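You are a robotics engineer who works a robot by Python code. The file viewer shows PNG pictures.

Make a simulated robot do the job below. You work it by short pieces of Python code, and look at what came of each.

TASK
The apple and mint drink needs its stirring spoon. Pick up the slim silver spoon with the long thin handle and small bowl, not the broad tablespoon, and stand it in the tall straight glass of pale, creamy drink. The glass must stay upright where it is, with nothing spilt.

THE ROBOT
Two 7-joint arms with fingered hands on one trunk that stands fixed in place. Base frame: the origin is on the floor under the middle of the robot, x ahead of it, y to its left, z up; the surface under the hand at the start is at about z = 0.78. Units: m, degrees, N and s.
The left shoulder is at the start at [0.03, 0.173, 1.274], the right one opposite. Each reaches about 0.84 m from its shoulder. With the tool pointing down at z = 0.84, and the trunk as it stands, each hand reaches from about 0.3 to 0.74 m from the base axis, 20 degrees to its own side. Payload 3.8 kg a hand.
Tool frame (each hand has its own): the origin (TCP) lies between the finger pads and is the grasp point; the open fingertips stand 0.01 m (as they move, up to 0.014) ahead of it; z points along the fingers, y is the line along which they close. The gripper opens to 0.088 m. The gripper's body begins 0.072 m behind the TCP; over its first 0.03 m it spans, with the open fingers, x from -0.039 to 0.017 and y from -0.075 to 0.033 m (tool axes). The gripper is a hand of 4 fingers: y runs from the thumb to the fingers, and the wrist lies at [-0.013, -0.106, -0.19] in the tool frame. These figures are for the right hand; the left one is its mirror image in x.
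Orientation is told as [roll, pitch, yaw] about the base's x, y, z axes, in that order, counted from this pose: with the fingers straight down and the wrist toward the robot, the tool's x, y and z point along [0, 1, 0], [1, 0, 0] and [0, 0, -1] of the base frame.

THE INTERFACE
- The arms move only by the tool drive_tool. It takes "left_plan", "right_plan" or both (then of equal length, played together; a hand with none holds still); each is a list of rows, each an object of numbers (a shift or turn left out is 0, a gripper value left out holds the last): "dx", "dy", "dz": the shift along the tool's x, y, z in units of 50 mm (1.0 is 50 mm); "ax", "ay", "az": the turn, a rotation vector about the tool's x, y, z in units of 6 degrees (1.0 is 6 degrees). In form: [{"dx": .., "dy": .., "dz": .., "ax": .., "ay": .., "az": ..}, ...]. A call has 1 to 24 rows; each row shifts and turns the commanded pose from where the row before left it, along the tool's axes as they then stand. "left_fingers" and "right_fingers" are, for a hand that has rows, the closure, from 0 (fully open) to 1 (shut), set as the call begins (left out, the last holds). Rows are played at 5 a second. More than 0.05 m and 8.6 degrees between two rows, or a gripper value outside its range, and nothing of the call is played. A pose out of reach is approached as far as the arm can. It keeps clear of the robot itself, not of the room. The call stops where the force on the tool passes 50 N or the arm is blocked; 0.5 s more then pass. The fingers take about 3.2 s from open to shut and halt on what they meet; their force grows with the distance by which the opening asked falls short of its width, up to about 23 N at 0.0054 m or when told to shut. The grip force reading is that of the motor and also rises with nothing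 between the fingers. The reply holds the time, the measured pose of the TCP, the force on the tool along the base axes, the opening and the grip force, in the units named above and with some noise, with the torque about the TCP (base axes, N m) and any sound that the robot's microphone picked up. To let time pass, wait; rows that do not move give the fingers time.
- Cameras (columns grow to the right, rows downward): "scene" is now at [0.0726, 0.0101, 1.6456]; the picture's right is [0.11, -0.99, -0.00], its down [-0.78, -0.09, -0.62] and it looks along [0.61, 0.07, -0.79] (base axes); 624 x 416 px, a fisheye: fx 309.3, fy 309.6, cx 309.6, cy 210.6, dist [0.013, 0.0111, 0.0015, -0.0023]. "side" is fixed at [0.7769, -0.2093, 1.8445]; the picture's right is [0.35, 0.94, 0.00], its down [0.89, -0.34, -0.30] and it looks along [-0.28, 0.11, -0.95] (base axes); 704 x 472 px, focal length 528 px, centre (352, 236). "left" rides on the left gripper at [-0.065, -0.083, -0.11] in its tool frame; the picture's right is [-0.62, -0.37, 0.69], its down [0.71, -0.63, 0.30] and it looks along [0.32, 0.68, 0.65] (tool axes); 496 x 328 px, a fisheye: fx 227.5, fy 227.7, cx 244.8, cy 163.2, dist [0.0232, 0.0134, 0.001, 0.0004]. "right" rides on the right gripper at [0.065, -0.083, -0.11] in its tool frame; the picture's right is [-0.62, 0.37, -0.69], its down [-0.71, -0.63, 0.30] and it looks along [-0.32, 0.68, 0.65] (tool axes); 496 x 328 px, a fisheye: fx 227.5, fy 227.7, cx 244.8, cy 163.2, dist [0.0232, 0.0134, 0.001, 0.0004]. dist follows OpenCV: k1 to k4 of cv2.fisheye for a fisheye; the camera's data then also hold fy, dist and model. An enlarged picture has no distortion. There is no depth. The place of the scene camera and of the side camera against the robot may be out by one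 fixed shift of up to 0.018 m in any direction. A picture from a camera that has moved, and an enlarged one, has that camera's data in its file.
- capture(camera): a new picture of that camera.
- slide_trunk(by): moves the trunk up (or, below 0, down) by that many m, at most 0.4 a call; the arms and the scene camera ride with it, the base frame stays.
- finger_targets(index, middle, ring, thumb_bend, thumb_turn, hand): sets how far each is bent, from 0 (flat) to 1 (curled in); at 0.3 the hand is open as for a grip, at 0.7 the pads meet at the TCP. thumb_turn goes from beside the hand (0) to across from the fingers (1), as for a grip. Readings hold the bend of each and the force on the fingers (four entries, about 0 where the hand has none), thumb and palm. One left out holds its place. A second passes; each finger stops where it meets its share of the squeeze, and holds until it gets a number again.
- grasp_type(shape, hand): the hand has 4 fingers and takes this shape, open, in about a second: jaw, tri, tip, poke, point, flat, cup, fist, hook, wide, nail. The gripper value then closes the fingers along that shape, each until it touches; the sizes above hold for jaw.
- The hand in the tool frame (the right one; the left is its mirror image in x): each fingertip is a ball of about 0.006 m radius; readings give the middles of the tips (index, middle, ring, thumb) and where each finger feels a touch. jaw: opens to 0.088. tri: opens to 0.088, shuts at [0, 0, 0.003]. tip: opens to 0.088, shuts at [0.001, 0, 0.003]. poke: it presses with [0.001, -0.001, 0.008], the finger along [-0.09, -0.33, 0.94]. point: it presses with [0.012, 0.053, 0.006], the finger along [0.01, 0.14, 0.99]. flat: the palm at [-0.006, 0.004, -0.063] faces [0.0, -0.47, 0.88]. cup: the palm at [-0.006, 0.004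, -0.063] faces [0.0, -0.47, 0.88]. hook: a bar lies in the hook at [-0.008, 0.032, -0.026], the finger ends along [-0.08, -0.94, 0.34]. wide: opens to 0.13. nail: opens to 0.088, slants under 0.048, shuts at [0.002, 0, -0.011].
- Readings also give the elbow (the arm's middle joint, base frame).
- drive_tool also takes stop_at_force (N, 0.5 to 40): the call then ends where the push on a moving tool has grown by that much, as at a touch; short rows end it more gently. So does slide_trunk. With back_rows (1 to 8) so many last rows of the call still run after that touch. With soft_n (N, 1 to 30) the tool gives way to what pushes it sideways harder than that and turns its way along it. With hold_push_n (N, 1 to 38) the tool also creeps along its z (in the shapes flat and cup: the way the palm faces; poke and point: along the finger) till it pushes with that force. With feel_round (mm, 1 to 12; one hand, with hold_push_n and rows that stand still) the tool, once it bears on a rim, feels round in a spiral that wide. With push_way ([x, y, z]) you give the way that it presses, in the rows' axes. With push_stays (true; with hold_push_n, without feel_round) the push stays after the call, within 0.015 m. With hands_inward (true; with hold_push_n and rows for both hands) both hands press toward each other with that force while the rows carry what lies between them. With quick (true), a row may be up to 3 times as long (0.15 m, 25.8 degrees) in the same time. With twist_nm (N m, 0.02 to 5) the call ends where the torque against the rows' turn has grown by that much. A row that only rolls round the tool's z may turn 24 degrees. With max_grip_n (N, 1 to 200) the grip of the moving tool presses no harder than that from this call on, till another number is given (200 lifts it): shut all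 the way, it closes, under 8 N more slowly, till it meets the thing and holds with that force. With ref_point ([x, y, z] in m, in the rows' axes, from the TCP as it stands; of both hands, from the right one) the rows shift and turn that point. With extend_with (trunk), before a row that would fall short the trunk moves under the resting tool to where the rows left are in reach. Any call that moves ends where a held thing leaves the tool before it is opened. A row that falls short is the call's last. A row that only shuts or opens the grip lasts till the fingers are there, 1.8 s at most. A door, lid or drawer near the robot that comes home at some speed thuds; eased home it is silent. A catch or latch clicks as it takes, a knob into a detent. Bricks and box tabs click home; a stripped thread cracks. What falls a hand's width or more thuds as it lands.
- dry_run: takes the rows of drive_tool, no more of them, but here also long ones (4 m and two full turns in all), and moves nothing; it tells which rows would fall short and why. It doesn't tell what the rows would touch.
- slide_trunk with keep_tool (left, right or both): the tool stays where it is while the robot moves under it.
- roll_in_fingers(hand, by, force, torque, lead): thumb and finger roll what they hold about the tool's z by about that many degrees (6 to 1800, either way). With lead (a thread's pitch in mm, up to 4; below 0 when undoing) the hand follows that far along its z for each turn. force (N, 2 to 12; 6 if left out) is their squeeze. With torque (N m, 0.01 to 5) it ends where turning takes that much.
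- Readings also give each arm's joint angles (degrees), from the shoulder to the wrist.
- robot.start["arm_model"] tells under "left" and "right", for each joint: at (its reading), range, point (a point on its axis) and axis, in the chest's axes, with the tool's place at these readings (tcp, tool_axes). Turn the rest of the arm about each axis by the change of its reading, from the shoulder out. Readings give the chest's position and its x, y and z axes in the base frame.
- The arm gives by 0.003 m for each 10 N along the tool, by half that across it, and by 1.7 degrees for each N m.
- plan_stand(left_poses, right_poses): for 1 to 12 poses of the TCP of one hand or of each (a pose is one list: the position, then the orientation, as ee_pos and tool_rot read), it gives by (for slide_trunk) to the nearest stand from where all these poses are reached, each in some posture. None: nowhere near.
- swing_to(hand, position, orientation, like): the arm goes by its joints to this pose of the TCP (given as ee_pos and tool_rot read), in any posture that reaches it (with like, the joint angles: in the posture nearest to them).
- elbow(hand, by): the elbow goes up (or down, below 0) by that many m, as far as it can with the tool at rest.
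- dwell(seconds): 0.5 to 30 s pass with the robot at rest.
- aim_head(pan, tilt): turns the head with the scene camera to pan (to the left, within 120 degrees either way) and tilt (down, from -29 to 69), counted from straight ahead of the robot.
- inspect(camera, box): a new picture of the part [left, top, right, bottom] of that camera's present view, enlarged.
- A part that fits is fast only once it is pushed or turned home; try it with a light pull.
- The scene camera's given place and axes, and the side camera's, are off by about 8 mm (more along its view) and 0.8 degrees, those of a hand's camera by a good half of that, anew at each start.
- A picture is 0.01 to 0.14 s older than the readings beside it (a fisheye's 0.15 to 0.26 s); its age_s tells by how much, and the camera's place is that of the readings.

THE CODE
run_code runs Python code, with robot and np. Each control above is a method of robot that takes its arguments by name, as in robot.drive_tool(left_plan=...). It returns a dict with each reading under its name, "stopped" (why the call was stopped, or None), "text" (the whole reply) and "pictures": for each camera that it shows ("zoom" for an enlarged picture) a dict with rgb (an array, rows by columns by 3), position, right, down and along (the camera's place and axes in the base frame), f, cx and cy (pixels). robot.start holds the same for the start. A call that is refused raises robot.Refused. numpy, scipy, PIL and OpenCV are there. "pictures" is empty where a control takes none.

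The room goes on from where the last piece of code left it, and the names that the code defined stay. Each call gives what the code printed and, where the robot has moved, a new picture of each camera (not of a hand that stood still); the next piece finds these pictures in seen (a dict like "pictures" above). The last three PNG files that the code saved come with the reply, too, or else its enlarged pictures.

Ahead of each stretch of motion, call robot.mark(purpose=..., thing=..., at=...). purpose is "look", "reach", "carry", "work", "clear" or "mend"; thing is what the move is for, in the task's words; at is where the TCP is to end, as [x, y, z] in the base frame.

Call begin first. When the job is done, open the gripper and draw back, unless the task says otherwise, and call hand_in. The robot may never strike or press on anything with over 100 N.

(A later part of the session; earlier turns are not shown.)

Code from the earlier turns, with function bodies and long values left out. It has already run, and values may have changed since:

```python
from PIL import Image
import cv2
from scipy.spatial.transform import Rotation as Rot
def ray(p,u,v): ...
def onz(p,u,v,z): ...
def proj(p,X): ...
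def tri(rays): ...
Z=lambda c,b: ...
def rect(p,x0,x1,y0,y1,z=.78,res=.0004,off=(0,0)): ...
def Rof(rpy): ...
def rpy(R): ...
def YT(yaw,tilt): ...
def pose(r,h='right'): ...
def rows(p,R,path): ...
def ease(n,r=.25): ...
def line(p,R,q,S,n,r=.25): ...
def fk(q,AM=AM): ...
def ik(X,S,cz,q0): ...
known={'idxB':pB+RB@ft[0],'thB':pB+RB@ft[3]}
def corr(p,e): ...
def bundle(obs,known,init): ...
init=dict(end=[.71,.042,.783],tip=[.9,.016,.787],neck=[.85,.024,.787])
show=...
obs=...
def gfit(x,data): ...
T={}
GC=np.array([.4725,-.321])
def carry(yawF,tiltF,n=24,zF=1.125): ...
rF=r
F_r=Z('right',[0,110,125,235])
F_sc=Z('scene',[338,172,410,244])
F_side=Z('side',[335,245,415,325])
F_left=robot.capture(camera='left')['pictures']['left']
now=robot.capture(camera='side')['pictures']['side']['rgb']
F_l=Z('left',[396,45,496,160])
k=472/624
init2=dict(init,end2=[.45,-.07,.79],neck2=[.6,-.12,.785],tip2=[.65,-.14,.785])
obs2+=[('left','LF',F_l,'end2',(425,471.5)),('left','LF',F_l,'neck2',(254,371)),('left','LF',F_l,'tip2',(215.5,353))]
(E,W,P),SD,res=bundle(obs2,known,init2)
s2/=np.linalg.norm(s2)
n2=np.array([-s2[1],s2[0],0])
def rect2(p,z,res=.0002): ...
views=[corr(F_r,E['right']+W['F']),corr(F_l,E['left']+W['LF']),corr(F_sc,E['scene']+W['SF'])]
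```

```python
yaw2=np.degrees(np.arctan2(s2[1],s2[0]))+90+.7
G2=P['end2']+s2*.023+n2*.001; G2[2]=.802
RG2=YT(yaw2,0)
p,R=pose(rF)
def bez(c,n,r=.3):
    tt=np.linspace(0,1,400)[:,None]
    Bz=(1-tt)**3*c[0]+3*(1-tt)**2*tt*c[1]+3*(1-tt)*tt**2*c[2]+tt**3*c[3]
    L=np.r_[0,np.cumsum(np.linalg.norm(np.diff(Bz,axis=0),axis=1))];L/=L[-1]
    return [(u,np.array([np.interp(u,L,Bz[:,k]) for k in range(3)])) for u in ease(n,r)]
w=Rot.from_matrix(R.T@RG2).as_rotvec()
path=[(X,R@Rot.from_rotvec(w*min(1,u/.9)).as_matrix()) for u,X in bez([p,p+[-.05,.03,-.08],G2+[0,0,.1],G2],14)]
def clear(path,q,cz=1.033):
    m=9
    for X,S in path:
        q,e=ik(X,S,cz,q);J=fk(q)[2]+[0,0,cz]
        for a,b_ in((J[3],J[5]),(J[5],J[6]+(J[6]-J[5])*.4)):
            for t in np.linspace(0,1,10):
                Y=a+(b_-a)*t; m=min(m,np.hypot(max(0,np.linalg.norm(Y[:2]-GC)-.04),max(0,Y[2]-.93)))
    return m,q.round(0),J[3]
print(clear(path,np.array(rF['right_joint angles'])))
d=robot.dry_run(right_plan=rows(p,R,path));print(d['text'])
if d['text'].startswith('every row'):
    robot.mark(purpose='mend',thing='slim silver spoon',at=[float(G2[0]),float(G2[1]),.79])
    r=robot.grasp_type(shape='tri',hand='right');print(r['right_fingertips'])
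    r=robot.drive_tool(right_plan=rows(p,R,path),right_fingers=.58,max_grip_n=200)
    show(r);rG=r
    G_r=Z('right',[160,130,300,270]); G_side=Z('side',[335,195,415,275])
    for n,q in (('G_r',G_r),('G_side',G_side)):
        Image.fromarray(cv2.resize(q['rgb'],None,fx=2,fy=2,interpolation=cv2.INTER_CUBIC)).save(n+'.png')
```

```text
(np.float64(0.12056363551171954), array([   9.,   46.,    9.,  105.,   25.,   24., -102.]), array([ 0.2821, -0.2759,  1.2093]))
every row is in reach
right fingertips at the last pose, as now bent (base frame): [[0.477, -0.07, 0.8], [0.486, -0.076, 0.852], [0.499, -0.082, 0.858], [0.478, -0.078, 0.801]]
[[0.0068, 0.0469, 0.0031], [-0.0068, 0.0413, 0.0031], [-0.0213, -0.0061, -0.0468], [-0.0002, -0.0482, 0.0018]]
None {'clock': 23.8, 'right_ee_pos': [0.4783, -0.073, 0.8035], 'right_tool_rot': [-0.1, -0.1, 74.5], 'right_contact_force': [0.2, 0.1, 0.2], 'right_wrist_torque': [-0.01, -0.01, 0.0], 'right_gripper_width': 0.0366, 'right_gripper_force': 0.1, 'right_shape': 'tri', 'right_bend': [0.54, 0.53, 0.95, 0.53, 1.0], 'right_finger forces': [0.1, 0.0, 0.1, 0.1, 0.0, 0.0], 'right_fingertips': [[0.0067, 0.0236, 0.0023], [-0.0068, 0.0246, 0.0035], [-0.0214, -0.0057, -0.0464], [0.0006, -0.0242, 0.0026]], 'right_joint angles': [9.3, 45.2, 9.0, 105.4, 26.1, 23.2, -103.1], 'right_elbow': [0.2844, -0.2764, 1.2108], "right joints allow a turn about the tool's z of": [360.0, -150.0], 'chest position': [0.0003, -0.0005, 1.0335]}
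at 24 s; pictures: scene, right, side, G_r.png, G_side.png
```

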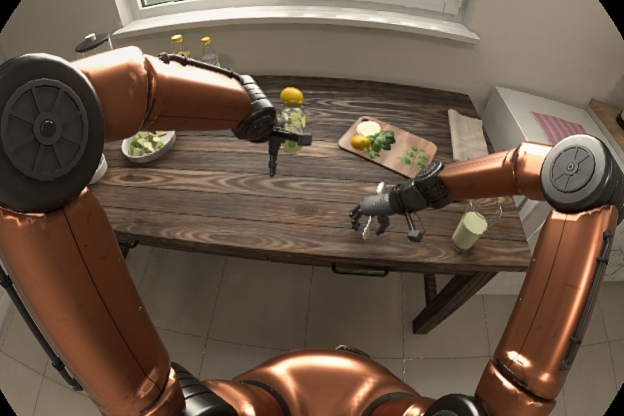

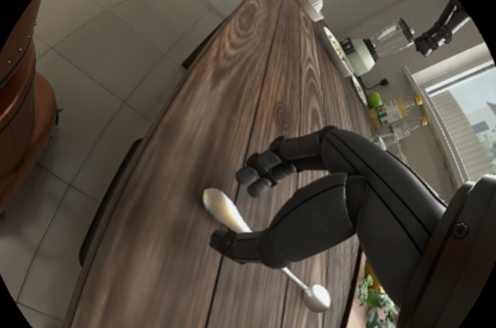

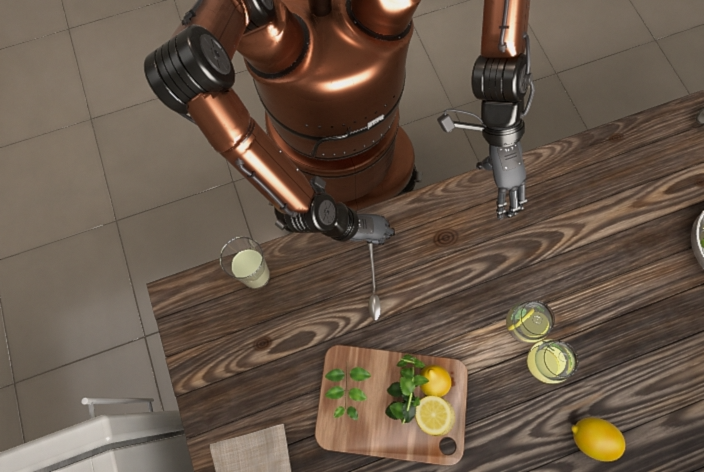

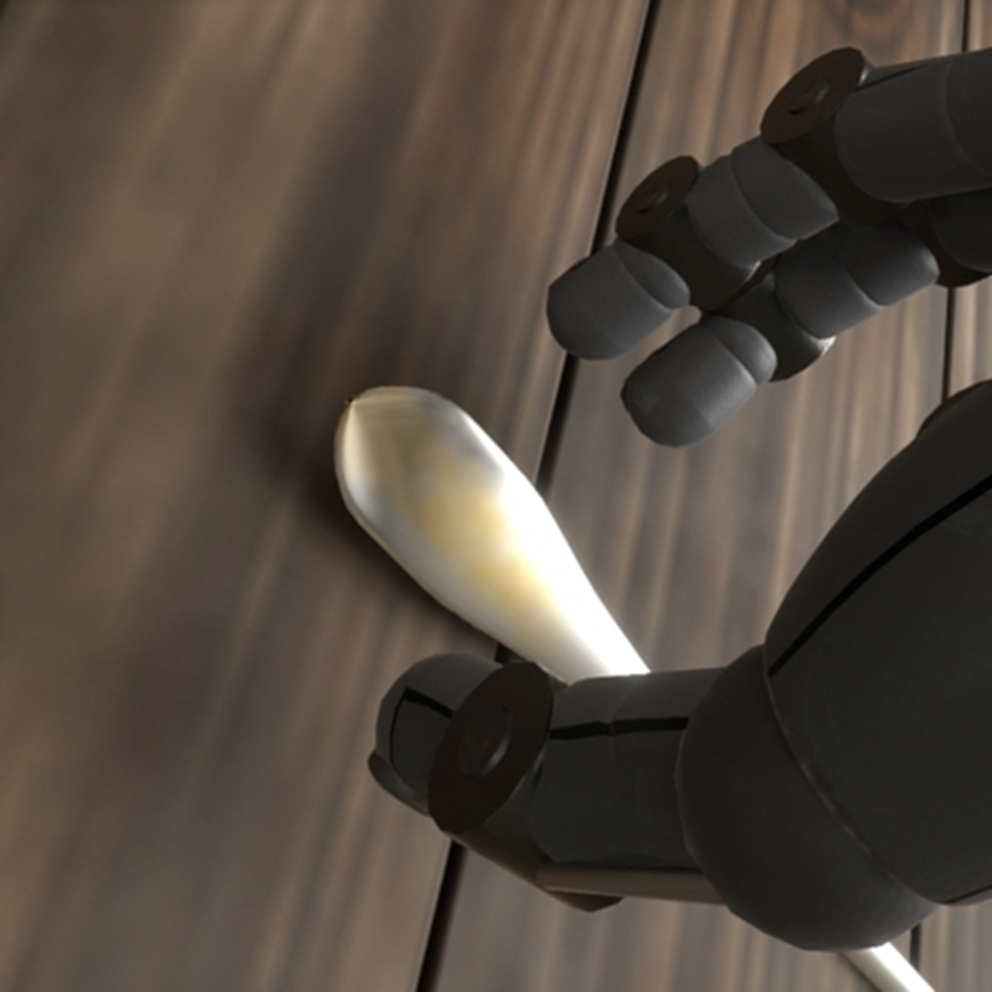

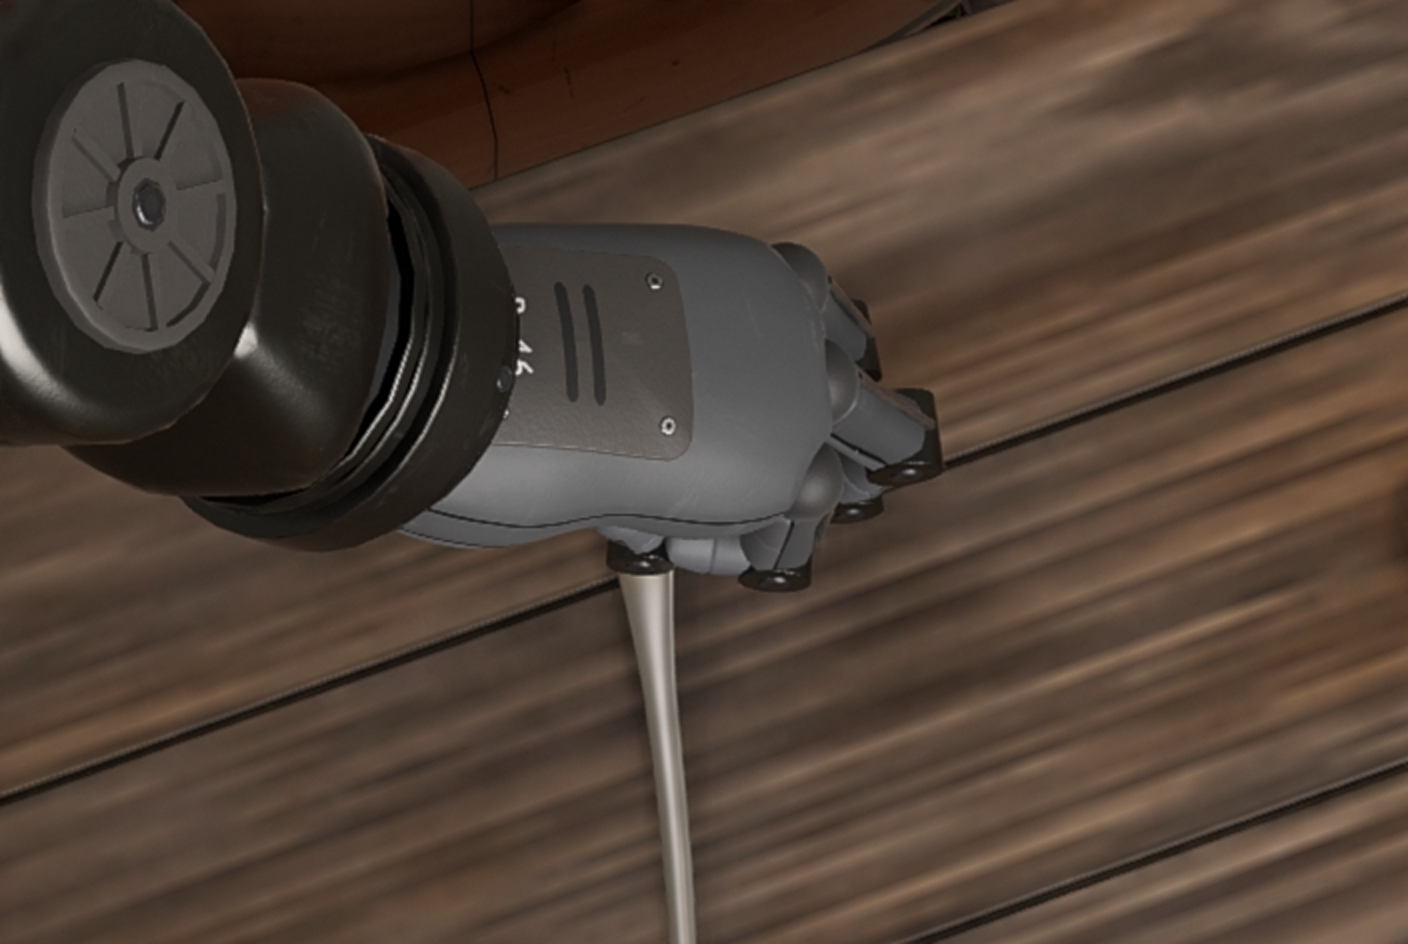

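```python
pG,RGm=pose(rG)
obs3=obs2+[('right','G',G_r,'end2',(175,200))]
(E,W,P),SD,res=bundle(obs3,known,init2)
e_t=RGm.T@(P['end2']-pG);print(P['end2'],res[-1],e_t)
assert abs(e_t[1])<.004 and abs(e_t[0]-.022)<.004
sh=RGm@np.array([e_t[0]-.022,0,0])
path=[(pG+sh*min(1,(i+1)/2)-[0,0,dz],RGm) for i,dz in enumerate([.003,.007,.010,.012,.013,.014])]
r=robot.drive_tool(right_plan=rows(pG,RGm,path),stop_at_force=2.0)
show(r)
if r['right_ee_pos'][2]<.7935:
    r=robot.drive_tool(right_plan=[{'dz':0}],right_fingers=1.0)
    show(r)
rH=r
def gam(q,g=.7):
    im=cv2.resize(q['rgb'],None,fx=2,fy=2,interpolation=cv2.INTER_CUBIC);return Image.fromarray((255*(im/255.)**g).astype(np.uint8))
H_r=Z('right',[190,150,290,250]); H_sc=Z('scene',[338,180,410,252]); H_l=Z('left',[410,80,496,170])
gam(H_r).save('H_r.png');gam(H_sc).save('H_sc.png');gam(H_l).save('H_l.png')
```

```text
[ 0.4569 -0.0668  0.7894] [0.0326 0.044 ] [0.0223 0.0002 0.0141]
stopped in row 6 (right hand): the force on the tool changed by as much as was asked; the commanded pose now lies on the row's line, as far along as the tool got {'clock': 25.7, 'right_ee_pos': [0.4797, -0.0724, 0.7889], 'right_tool_rot': [-0.1, -0.1, 74.5], 'right_contact_force': [-0.7, -0.2, 1.1], 'right_wrist_torque': [0.0, 0.02, -0.03], 'right_gripper_width': 0.0366, 'right_gripper_force': 0.0, 'right_shape': 'tri', 'right_bend': [0.54, 0.53, 0.95, 0.53, 1.0], 'right_finger forces': [0.0, 0.7, 0.0, 0.1, 0.3, 0.0], 'right_fingertips': [[0.0067, 0.0236, 0.0023], [-0.0068, 0.0246, 0.0035], [-0.0214, -0.0057, -0.0464], [0.0006, -0.0242, 0.0026]], 'right_touch': [None, [-0.0096, 0.0235, 0.0107], None, [0.0032, -0.0281, 0.01]], 'right_joint angles': [10.2, 47.2, 9.5, 104.5, 25.9, 22.2, -104.0], 'right_elbow': [0.286, -0.2784, 1.2033], "right joints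 allow a turn about the tool's z of": [360.0, -150.0], 'chest position': [0.0003, -0.0005, 1.0335]}
None {'clock': 28.0, 'right_ee_pos': [0.4798, -0.0727, 0.7889], 'right_tool_rot': [0.0, -0.1, 74.5], 'right_contact_force': [0.3, -0.3, 2.0], 'right_mean force': [-0.43, -0.67, 2.06], 'right_wrist_torque': [-0.03, 0.0, 0.01], 'right_gripper_width': 0.001, 'right_gripper_force': 22.9, 'right_shape': 'tri', 'right_bend': [0.71, 0.71, 0.98, 0.69, 1.0], 'right_finger forces': [10.4, 9.3, 0.0, 0.0, 19.9, 0.0], 'right_fingertips': [[0.0048, 0.0041, 0.0037], [-0.0074, 0.003, 0.0014], [-0.0209, -0.0064, -0.0488], [-0.0002, -0.0048, 0.001]], 'right_touch': [[0.0044, 0.0015, 0.0019], [-0.0081, -0.0005, 0.0018], None, [-0.0001, -0.0017, 0.0019]], 'right_joint angles': [10.2, 47.2, 9.4, 104.5, 25.9, 22.3, -104.0], 'right_elbow': [0.286, -0.2784, 1.2033], "right joints allow a turn about the tool's z of": [360.0, -150.0], 'chest position': [0.0003, -0.0005, 1.0334]}
at 28 s; pictures: scene, right, side, H_r.png, H_sc.png, H_l.png
```

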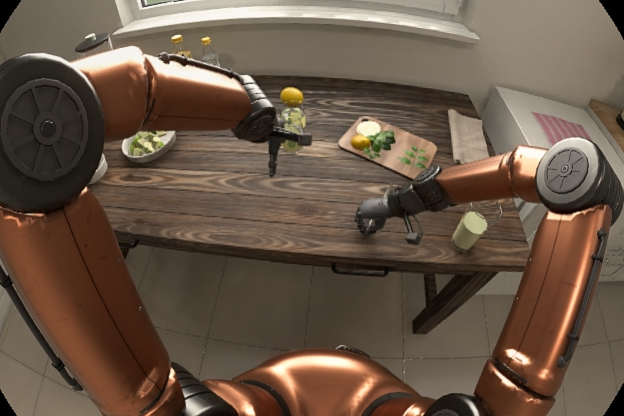

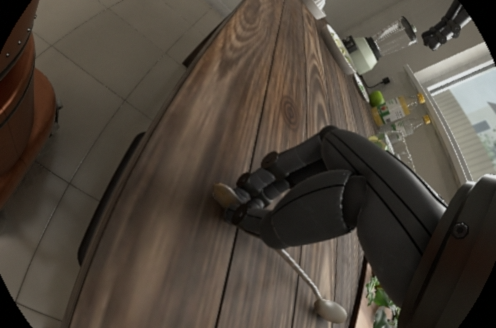

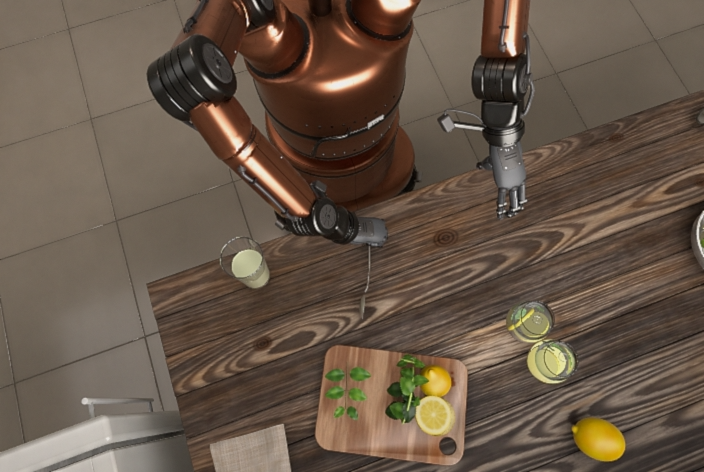

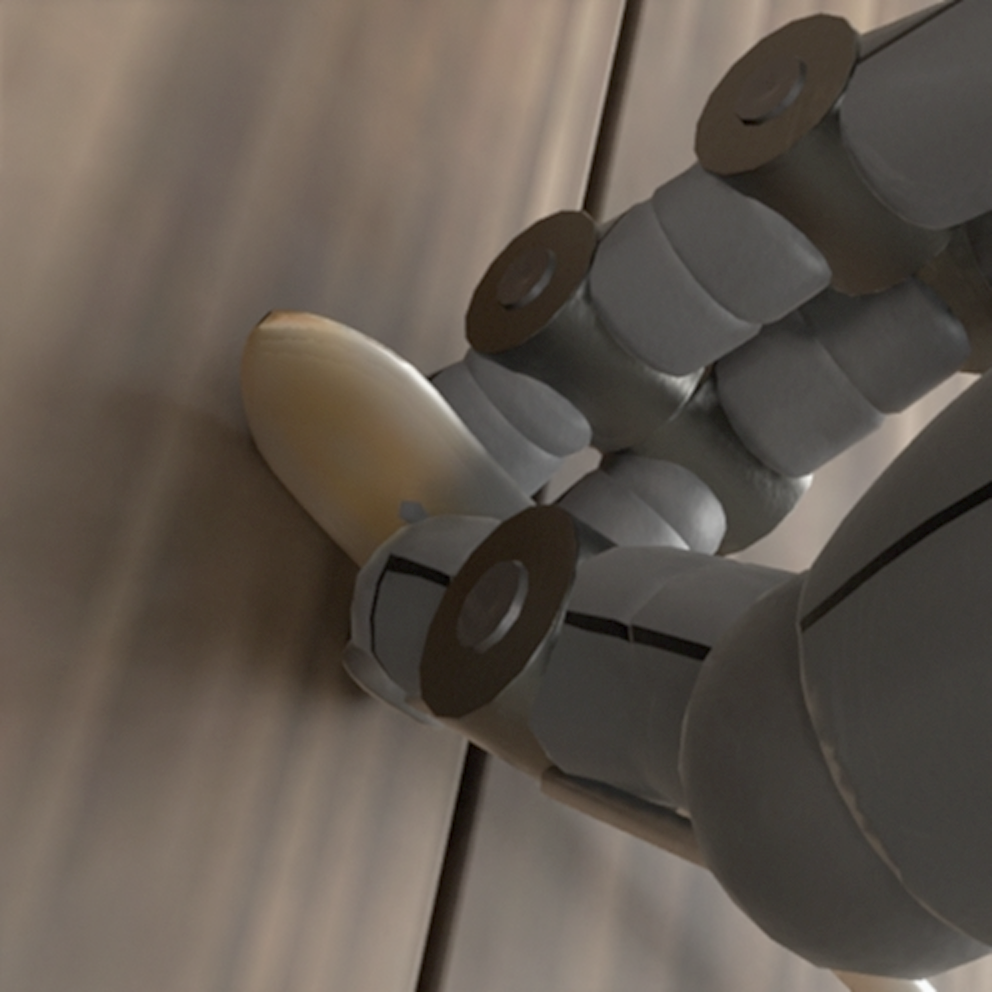

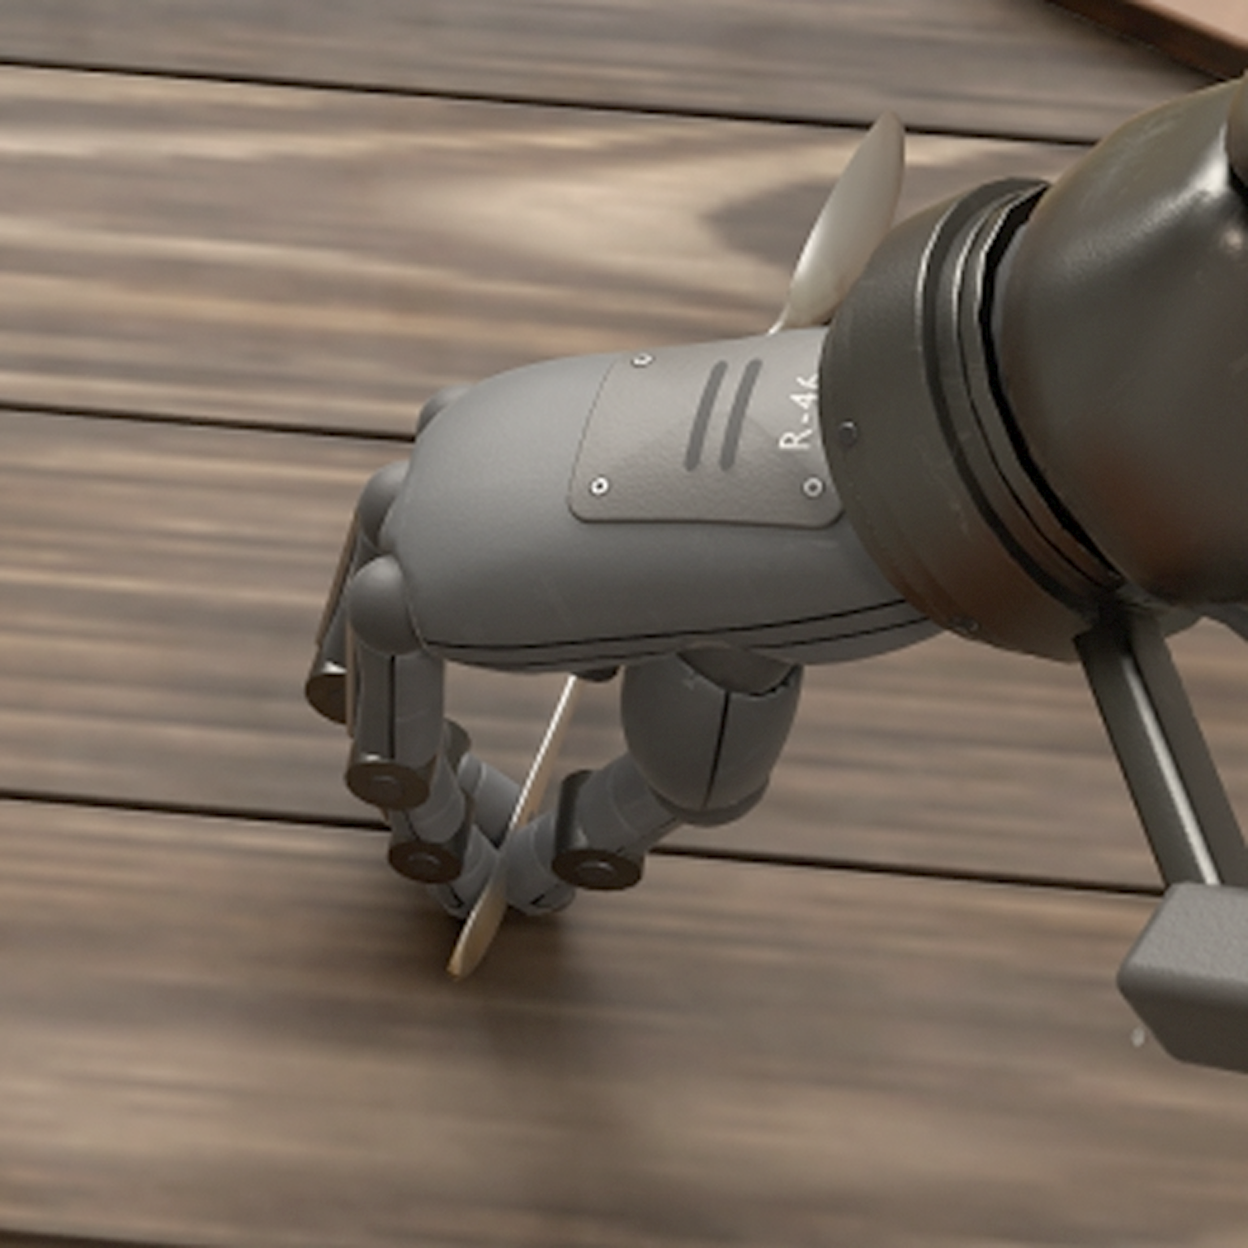

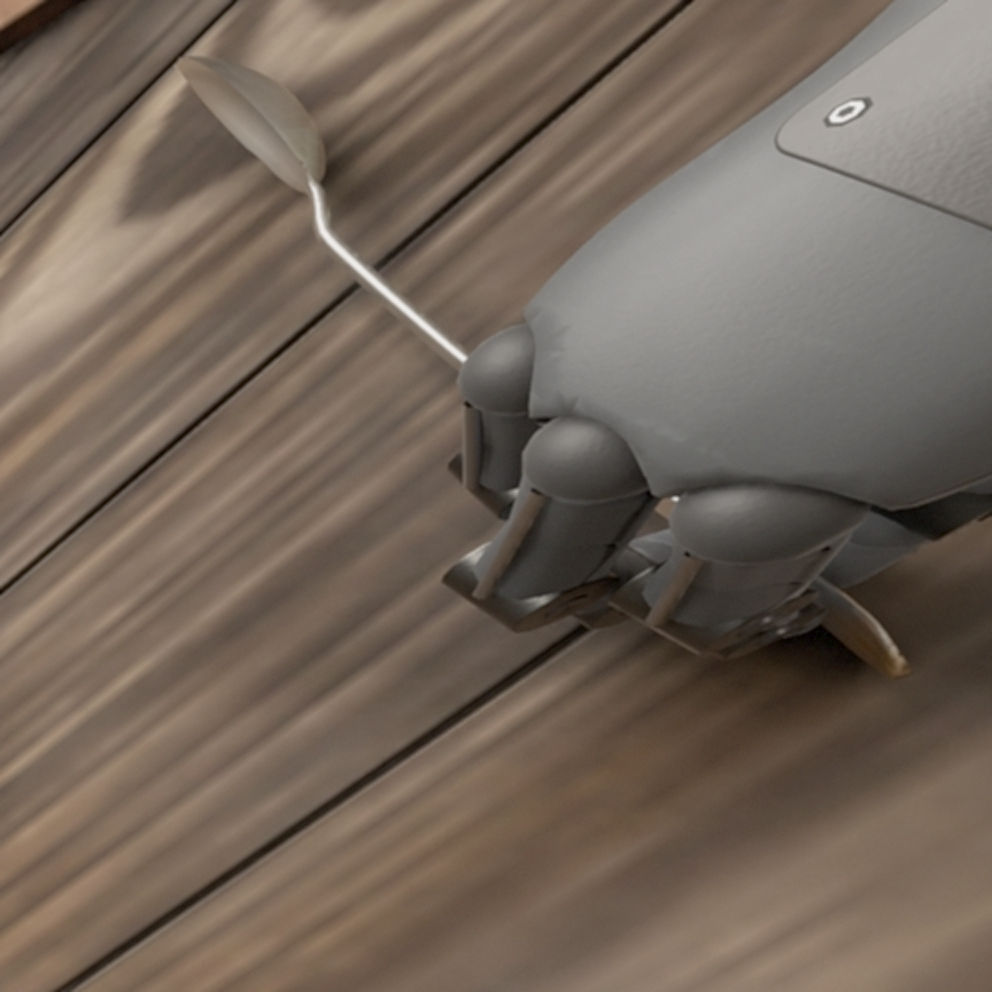

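```python
pH,RH=pose(rH)
qr=corr(H_r,E['right']);qc=corr(H_sc,E['scene']+W['SF']);ql=corr(H_l,E['left']+W['LF'])
X,e=tri([ray(qr,133,159),ray(qc,227.5,488.5),ray(ql,451,337)]);T['end']=RH.T@(X-pH);print(X,e,T['end'])
X,e=tri([ray(qc,444.5,56),ray(ql,90,31)]);T['tip']=RH.T@(X-pH);print(X,e,T['tip'])
H_full=Z('right',[190,150,370,328])
def lift(yaw1,t1,n,xy1):
    out=[]
    for u in ease(n,.25):
        S=YT(74.5+(yaw1-74.5)*u,t1*u)
        z=(pH+RH@T['tip'])[2]+.004*min(1,u*8)+.016*u**2-(S@T['tip'])[2]
        out.append((np.r_[pH[:2]+(xy1-pH[:2])*u,z],S))
    return out
for yaw1 in (50,35,20):
    path=lift(yaw1,-60,15,np.array([.495,-.075]))
    print(yaw1,clear(path,np.array(rH['right_joint angles'])),path[-1][0],path[-1][0]+path[-1][1]@T['tip'],robot.dry_run(right_plan=rows(pH,RH,path))['text'][:200])
q=clear(lift(35,-60,15,np.array([.495,-.075])),np.array(rH['right_joint angles']))[1]
for yaw in (20,0,-20,-40):
    for z in (1.14,.965):
        qq,e=ik(np.r_[GC,z],YT(yaw,-82),1.033,q);print(yaw,z,qq.round(0),round(e,3),fk(qq)[2][[3,5]]+[0,0,1.033])
```

```text
[ 0.4587 -0.0654  0.7859] [0.0007378046636061091, 0.0005010058665613768, 0.0011819637436198522] [0.0223 0.0014 0.003 ]
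[ 0.6334 -0.14    0.799 ] [0.0003143610737670582, 0.0003141540612588577] [-0.1661 -0.0238 -0.0101]
50 (np.float64(0.114395225559957), array([ 11.,  50.,   3.,  75.,  42.,  78., -52.]), array([ 0.2951, -0.2814,  1.1853])) [ 0.495  -0.075   0.9577] [ 0.55   -0.1523  0.819 ] every row is in reach
right fingertips at the last pose, as now bent (base frame): [[0.493, -0.068, 0.961], [0.498, -0.073, 0.95], [0.532, -0.113, 0.965], [0.491, -0.077, 0.958]]
35 (np.float64(0.10791697758780099), array([ 14.,  42.,   5.,  90.,  51.,  63., -56.]), array([ 0.2646, -0.3005,  1.2173])) [ 0.495  -0.075   0.9577] [ 0.5281 -0.1639  0.819 ] every row is in reach
right fingertips at the last pose, as now bent (base frame): [[0.495, -0.068, 0.961], [0.498, -0.075, 0.95], [0.521, -0.122, 0.965], [0.49, -0.077, 0.958]]
20 (np.float64(0.10527507979262077), array([ 18.,  35.,   8., 105.,  64.,  48., -63.]), array([ 0.2345, -0.3148,  1.2413])) [ 0.495  -0.075   0.9577] [ 0.504  -0.1694  0.819 ] every row is in reach
right fingertips at the last pose, as now bent (base frame): [[0.497, -0.068, 0.961], [0.498, -0.075, 0.951], [0.508, -0.127, 0.966], [0.49, -0.075, 0.958]]
20 1.14 [ 37.  33.   2.  66.  61. 101. -27.] 0.0 [[ 0.1944 -0.3762  1.2255]
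 [ 0.4378 -0.5355  1.1539]]
20 0.965 [ 42.  49.   2.  70.  56.  95. -46.] 0.0 [[ 0.2272 -0.4042  1.1468]
 [ 0.4378 -0.5355  0.9789]]
0 1.14 [ 36.  20.  -4.  89.  70.  83. -35.] 0.0 [[ 0.1428 -0.3543  1.2775]
 [ 0.3665 -0.5107  1.1539]]
0 0.965 [ 45.  38.  -1.  93.  71.  79. -58.] 0.0 [[ 0.1911 -0.4025  1.1965]
 [ 0.3665 -0.5107  0.9789]]
-20 1.14 [ 32.   8.  -9. 109.  84.  65. -44.] 0.0 [[ 0.0946 -0.3249  1.3126]
 [ 0.308  -0.4631  1.1539]]
-20 0.965 [ 42.  30.  -5. 112.  92.  70. -72.] 0.0 [[ 0.1698 -0.3865  1.2336]
 [ 0.308  -0.463   0.9789]]
-40 1.14 [ 27.  -2.  -8. 125. 108.  47. -61.] 0.0 [[ 0.0495 -0.299   1.3317]
 [ 0.2694 -0.3982  1.1539]]
-40 0.965 [ 33.  26. -12. 129. 120.  69. -89.] 0.0 [[ 0.1678 -0.3615  1.2585]
 [ 0.2694 -0.3982  0.9789]]
at 28 s; pictures: scene, side, 115_zoom.png
```

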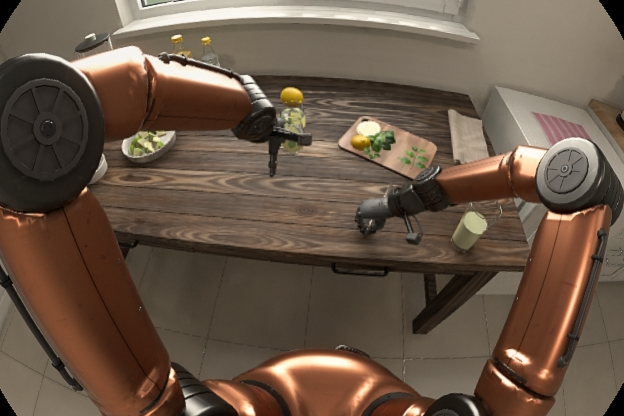

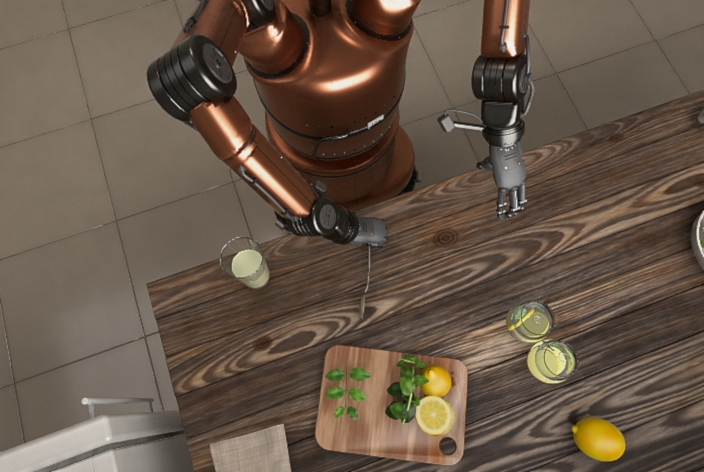

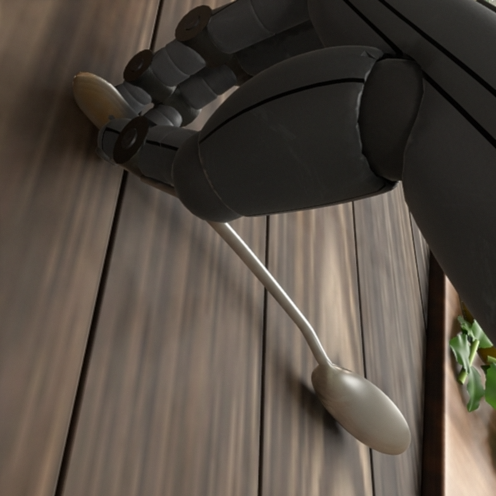

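```python
X,e=tri([ray(qc,444.5,56),ray(ql,90,31),ray(corr(H_full,E['right']),405,450)]);T['tip']=RH.T@(X-pH);print(X,e,T['tip'],np.linalg.norm(T['tip']-T['end']))
robot.mark(purpose='carry',thing='slim silver spoon',at=[.478,-.308,.962])
path=lift(35,-60,15,np.array([.495,-.075]))
r=robot.drive_tool(right_plan=rows(pH,RH,path));show(r);rI=r
I_full=Z('right',[190,150,370,328]); I_r=Z('right',[190,150,290,250])
def cmp(a,b,n): 
    im=np.hstack([a['rgb'],b['rgb']]);Image.fromarray((255*(im/255.)**.7).astype(np.uint8)).resize((1488,744),Image.BICUBIC).save(n)
cmp(H_full,I_full,'c1.png');cmp(H_r,I_r,'c2.png')
```

```text
[ 0.6322 -0.1383  0.7997] [0.0014818393816787288, 0.001299668509560486, 0.002525534893986903] [-0.1644 -0.0225 -0.0108] 0.18864760328687774
None {'clock': 31.3, 'right_ee_pos': [0.4944, -0.0742, 0.9567], 'right_tool_rot': [59.9, 0.1, 35.2], 'right_contact_force': [0.3, 0.2, 0.4], 'right_wrist_torque': [0.0, 0.01, 0.0], 'right_gripper_width': 0.0002, 'right_gripper_force': 23.3, 'right_shape': 'tri', 'right_bend': [0.71, 0.71, 1.0, 0.69, 1.0], 'right_finger forces': [10.0, 10.2, 0.0, 0.0, 20.1, 0.1], 'right_fingertips': [[0.0065, 0.0022, 0.0026], [-0.0059, 0.0033, 0.0029], [-0.0208, -0.0029, -0.0555], [-0.0004, -0.0062, 0.0012]], 'right_touch': [[0.0072, -0.0004, 0.0018], [-0.0059, 0.0001, 0.002], None, [-0.0004, -0.0012, 0.0022]], 'right_joint angles': [14.5, 41.9, 5.1, 90.6, 50.0, 62.5, -55.2], 'right_elbow': [0.2677, -0.2999, 1.218], "right joints allow a turn about the tool's z of": [130.0, -90.0], 'chest position': [0.0004, -0.0006, 1.0334]}
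at 31 s; pictures: scene, right, side, c1.png, c2.png
```

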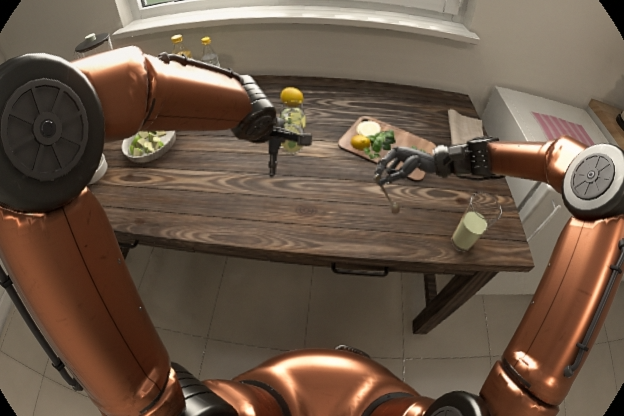

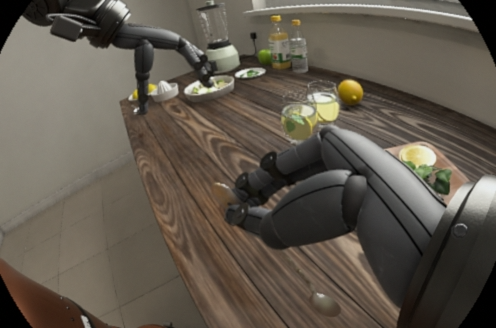

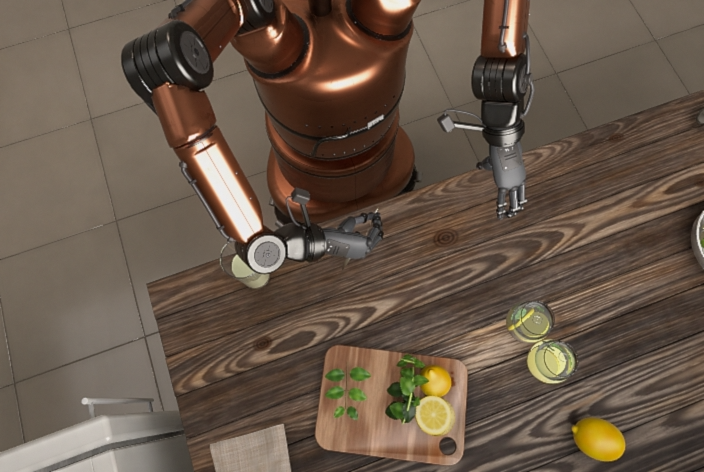

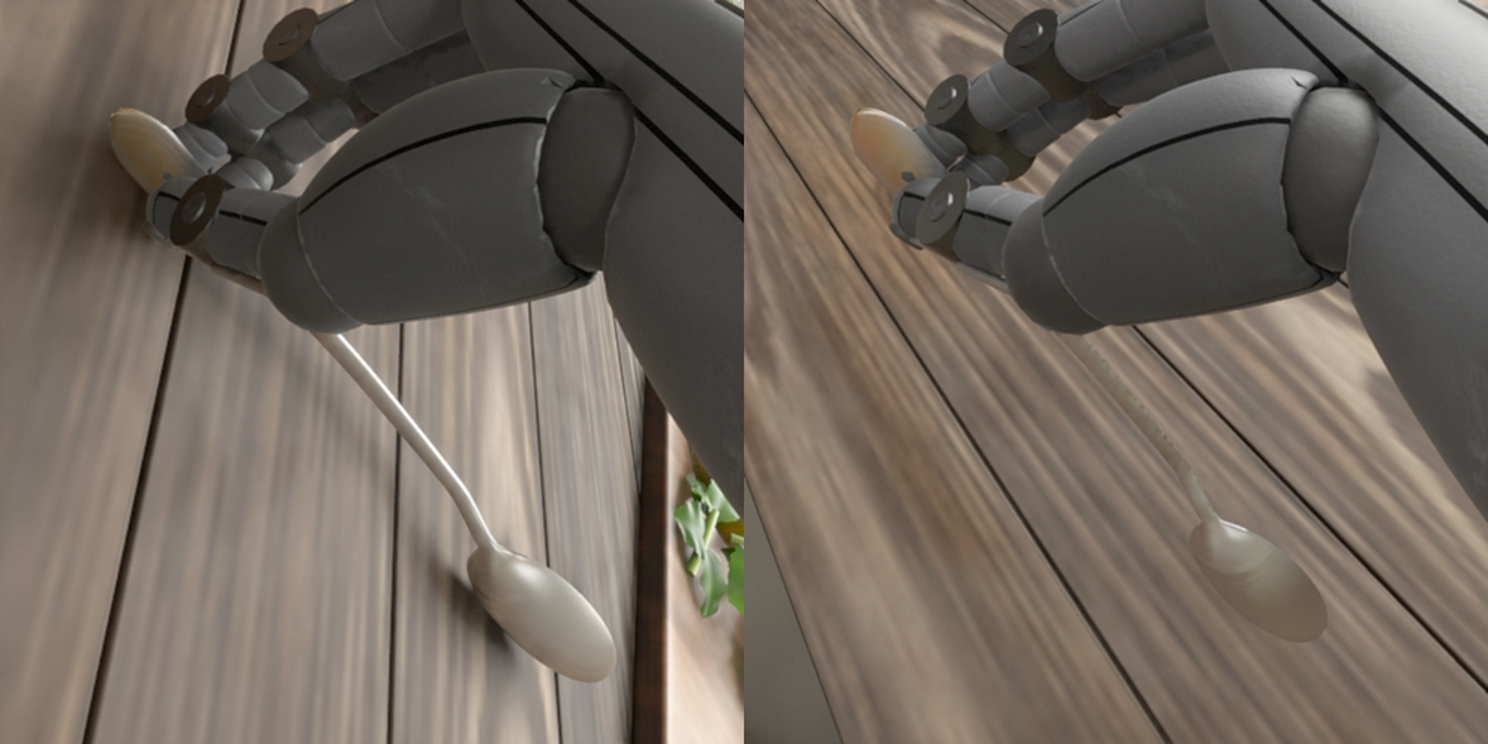

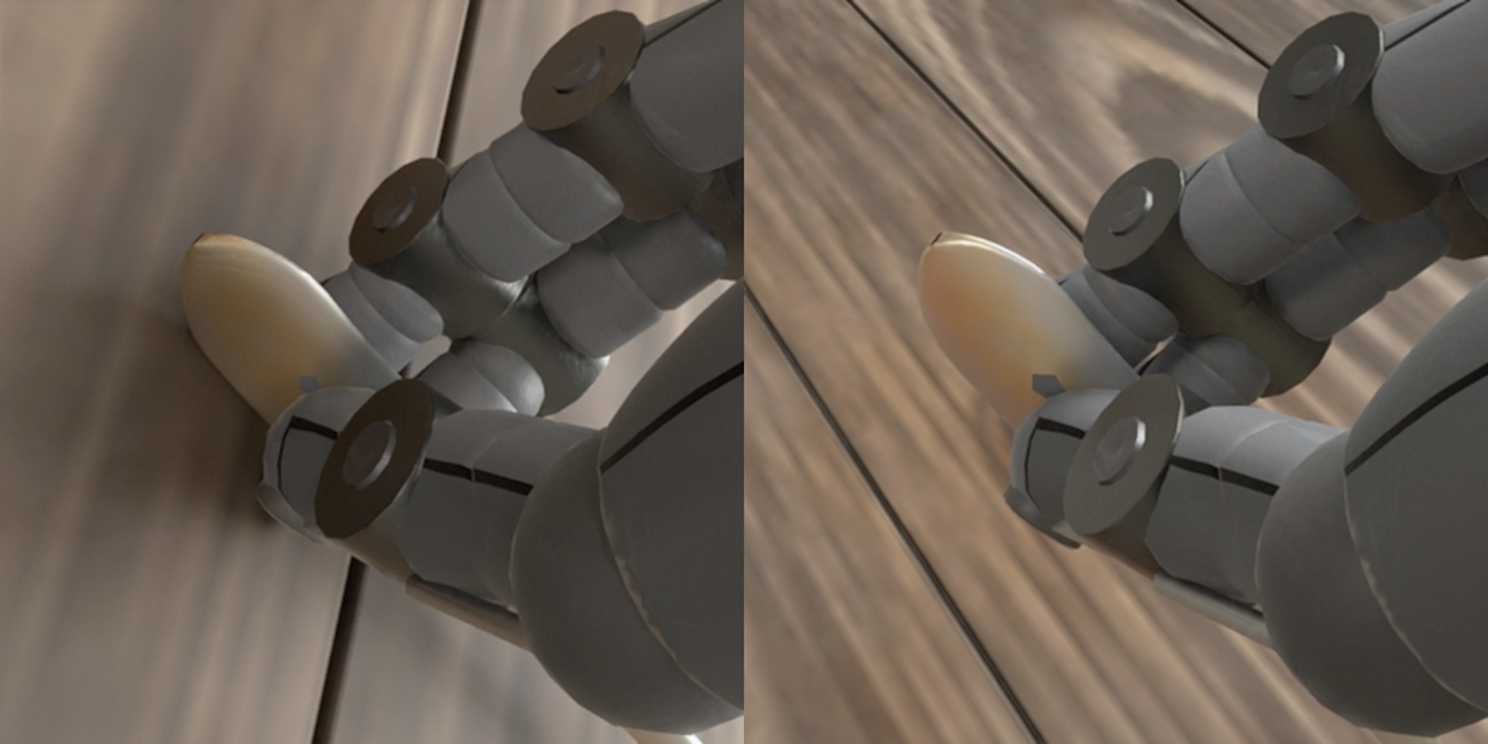

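```python
I_sc=Z('scene',[360,160,422,222]); I_side=Z('side',[320,195,400,275]); I_l=robot.capture(camera='left')['pictures']['left']; I_full2=Z('right',[190,150,370,328])
gam(I_sc).save('I_sc.png');gam(I_side).save('I_side.png');cmp(I_full,I_full2,'c1.png')
```

```text
at 31 s; pictures: I_sc.png, I_side.png, c1.png
```

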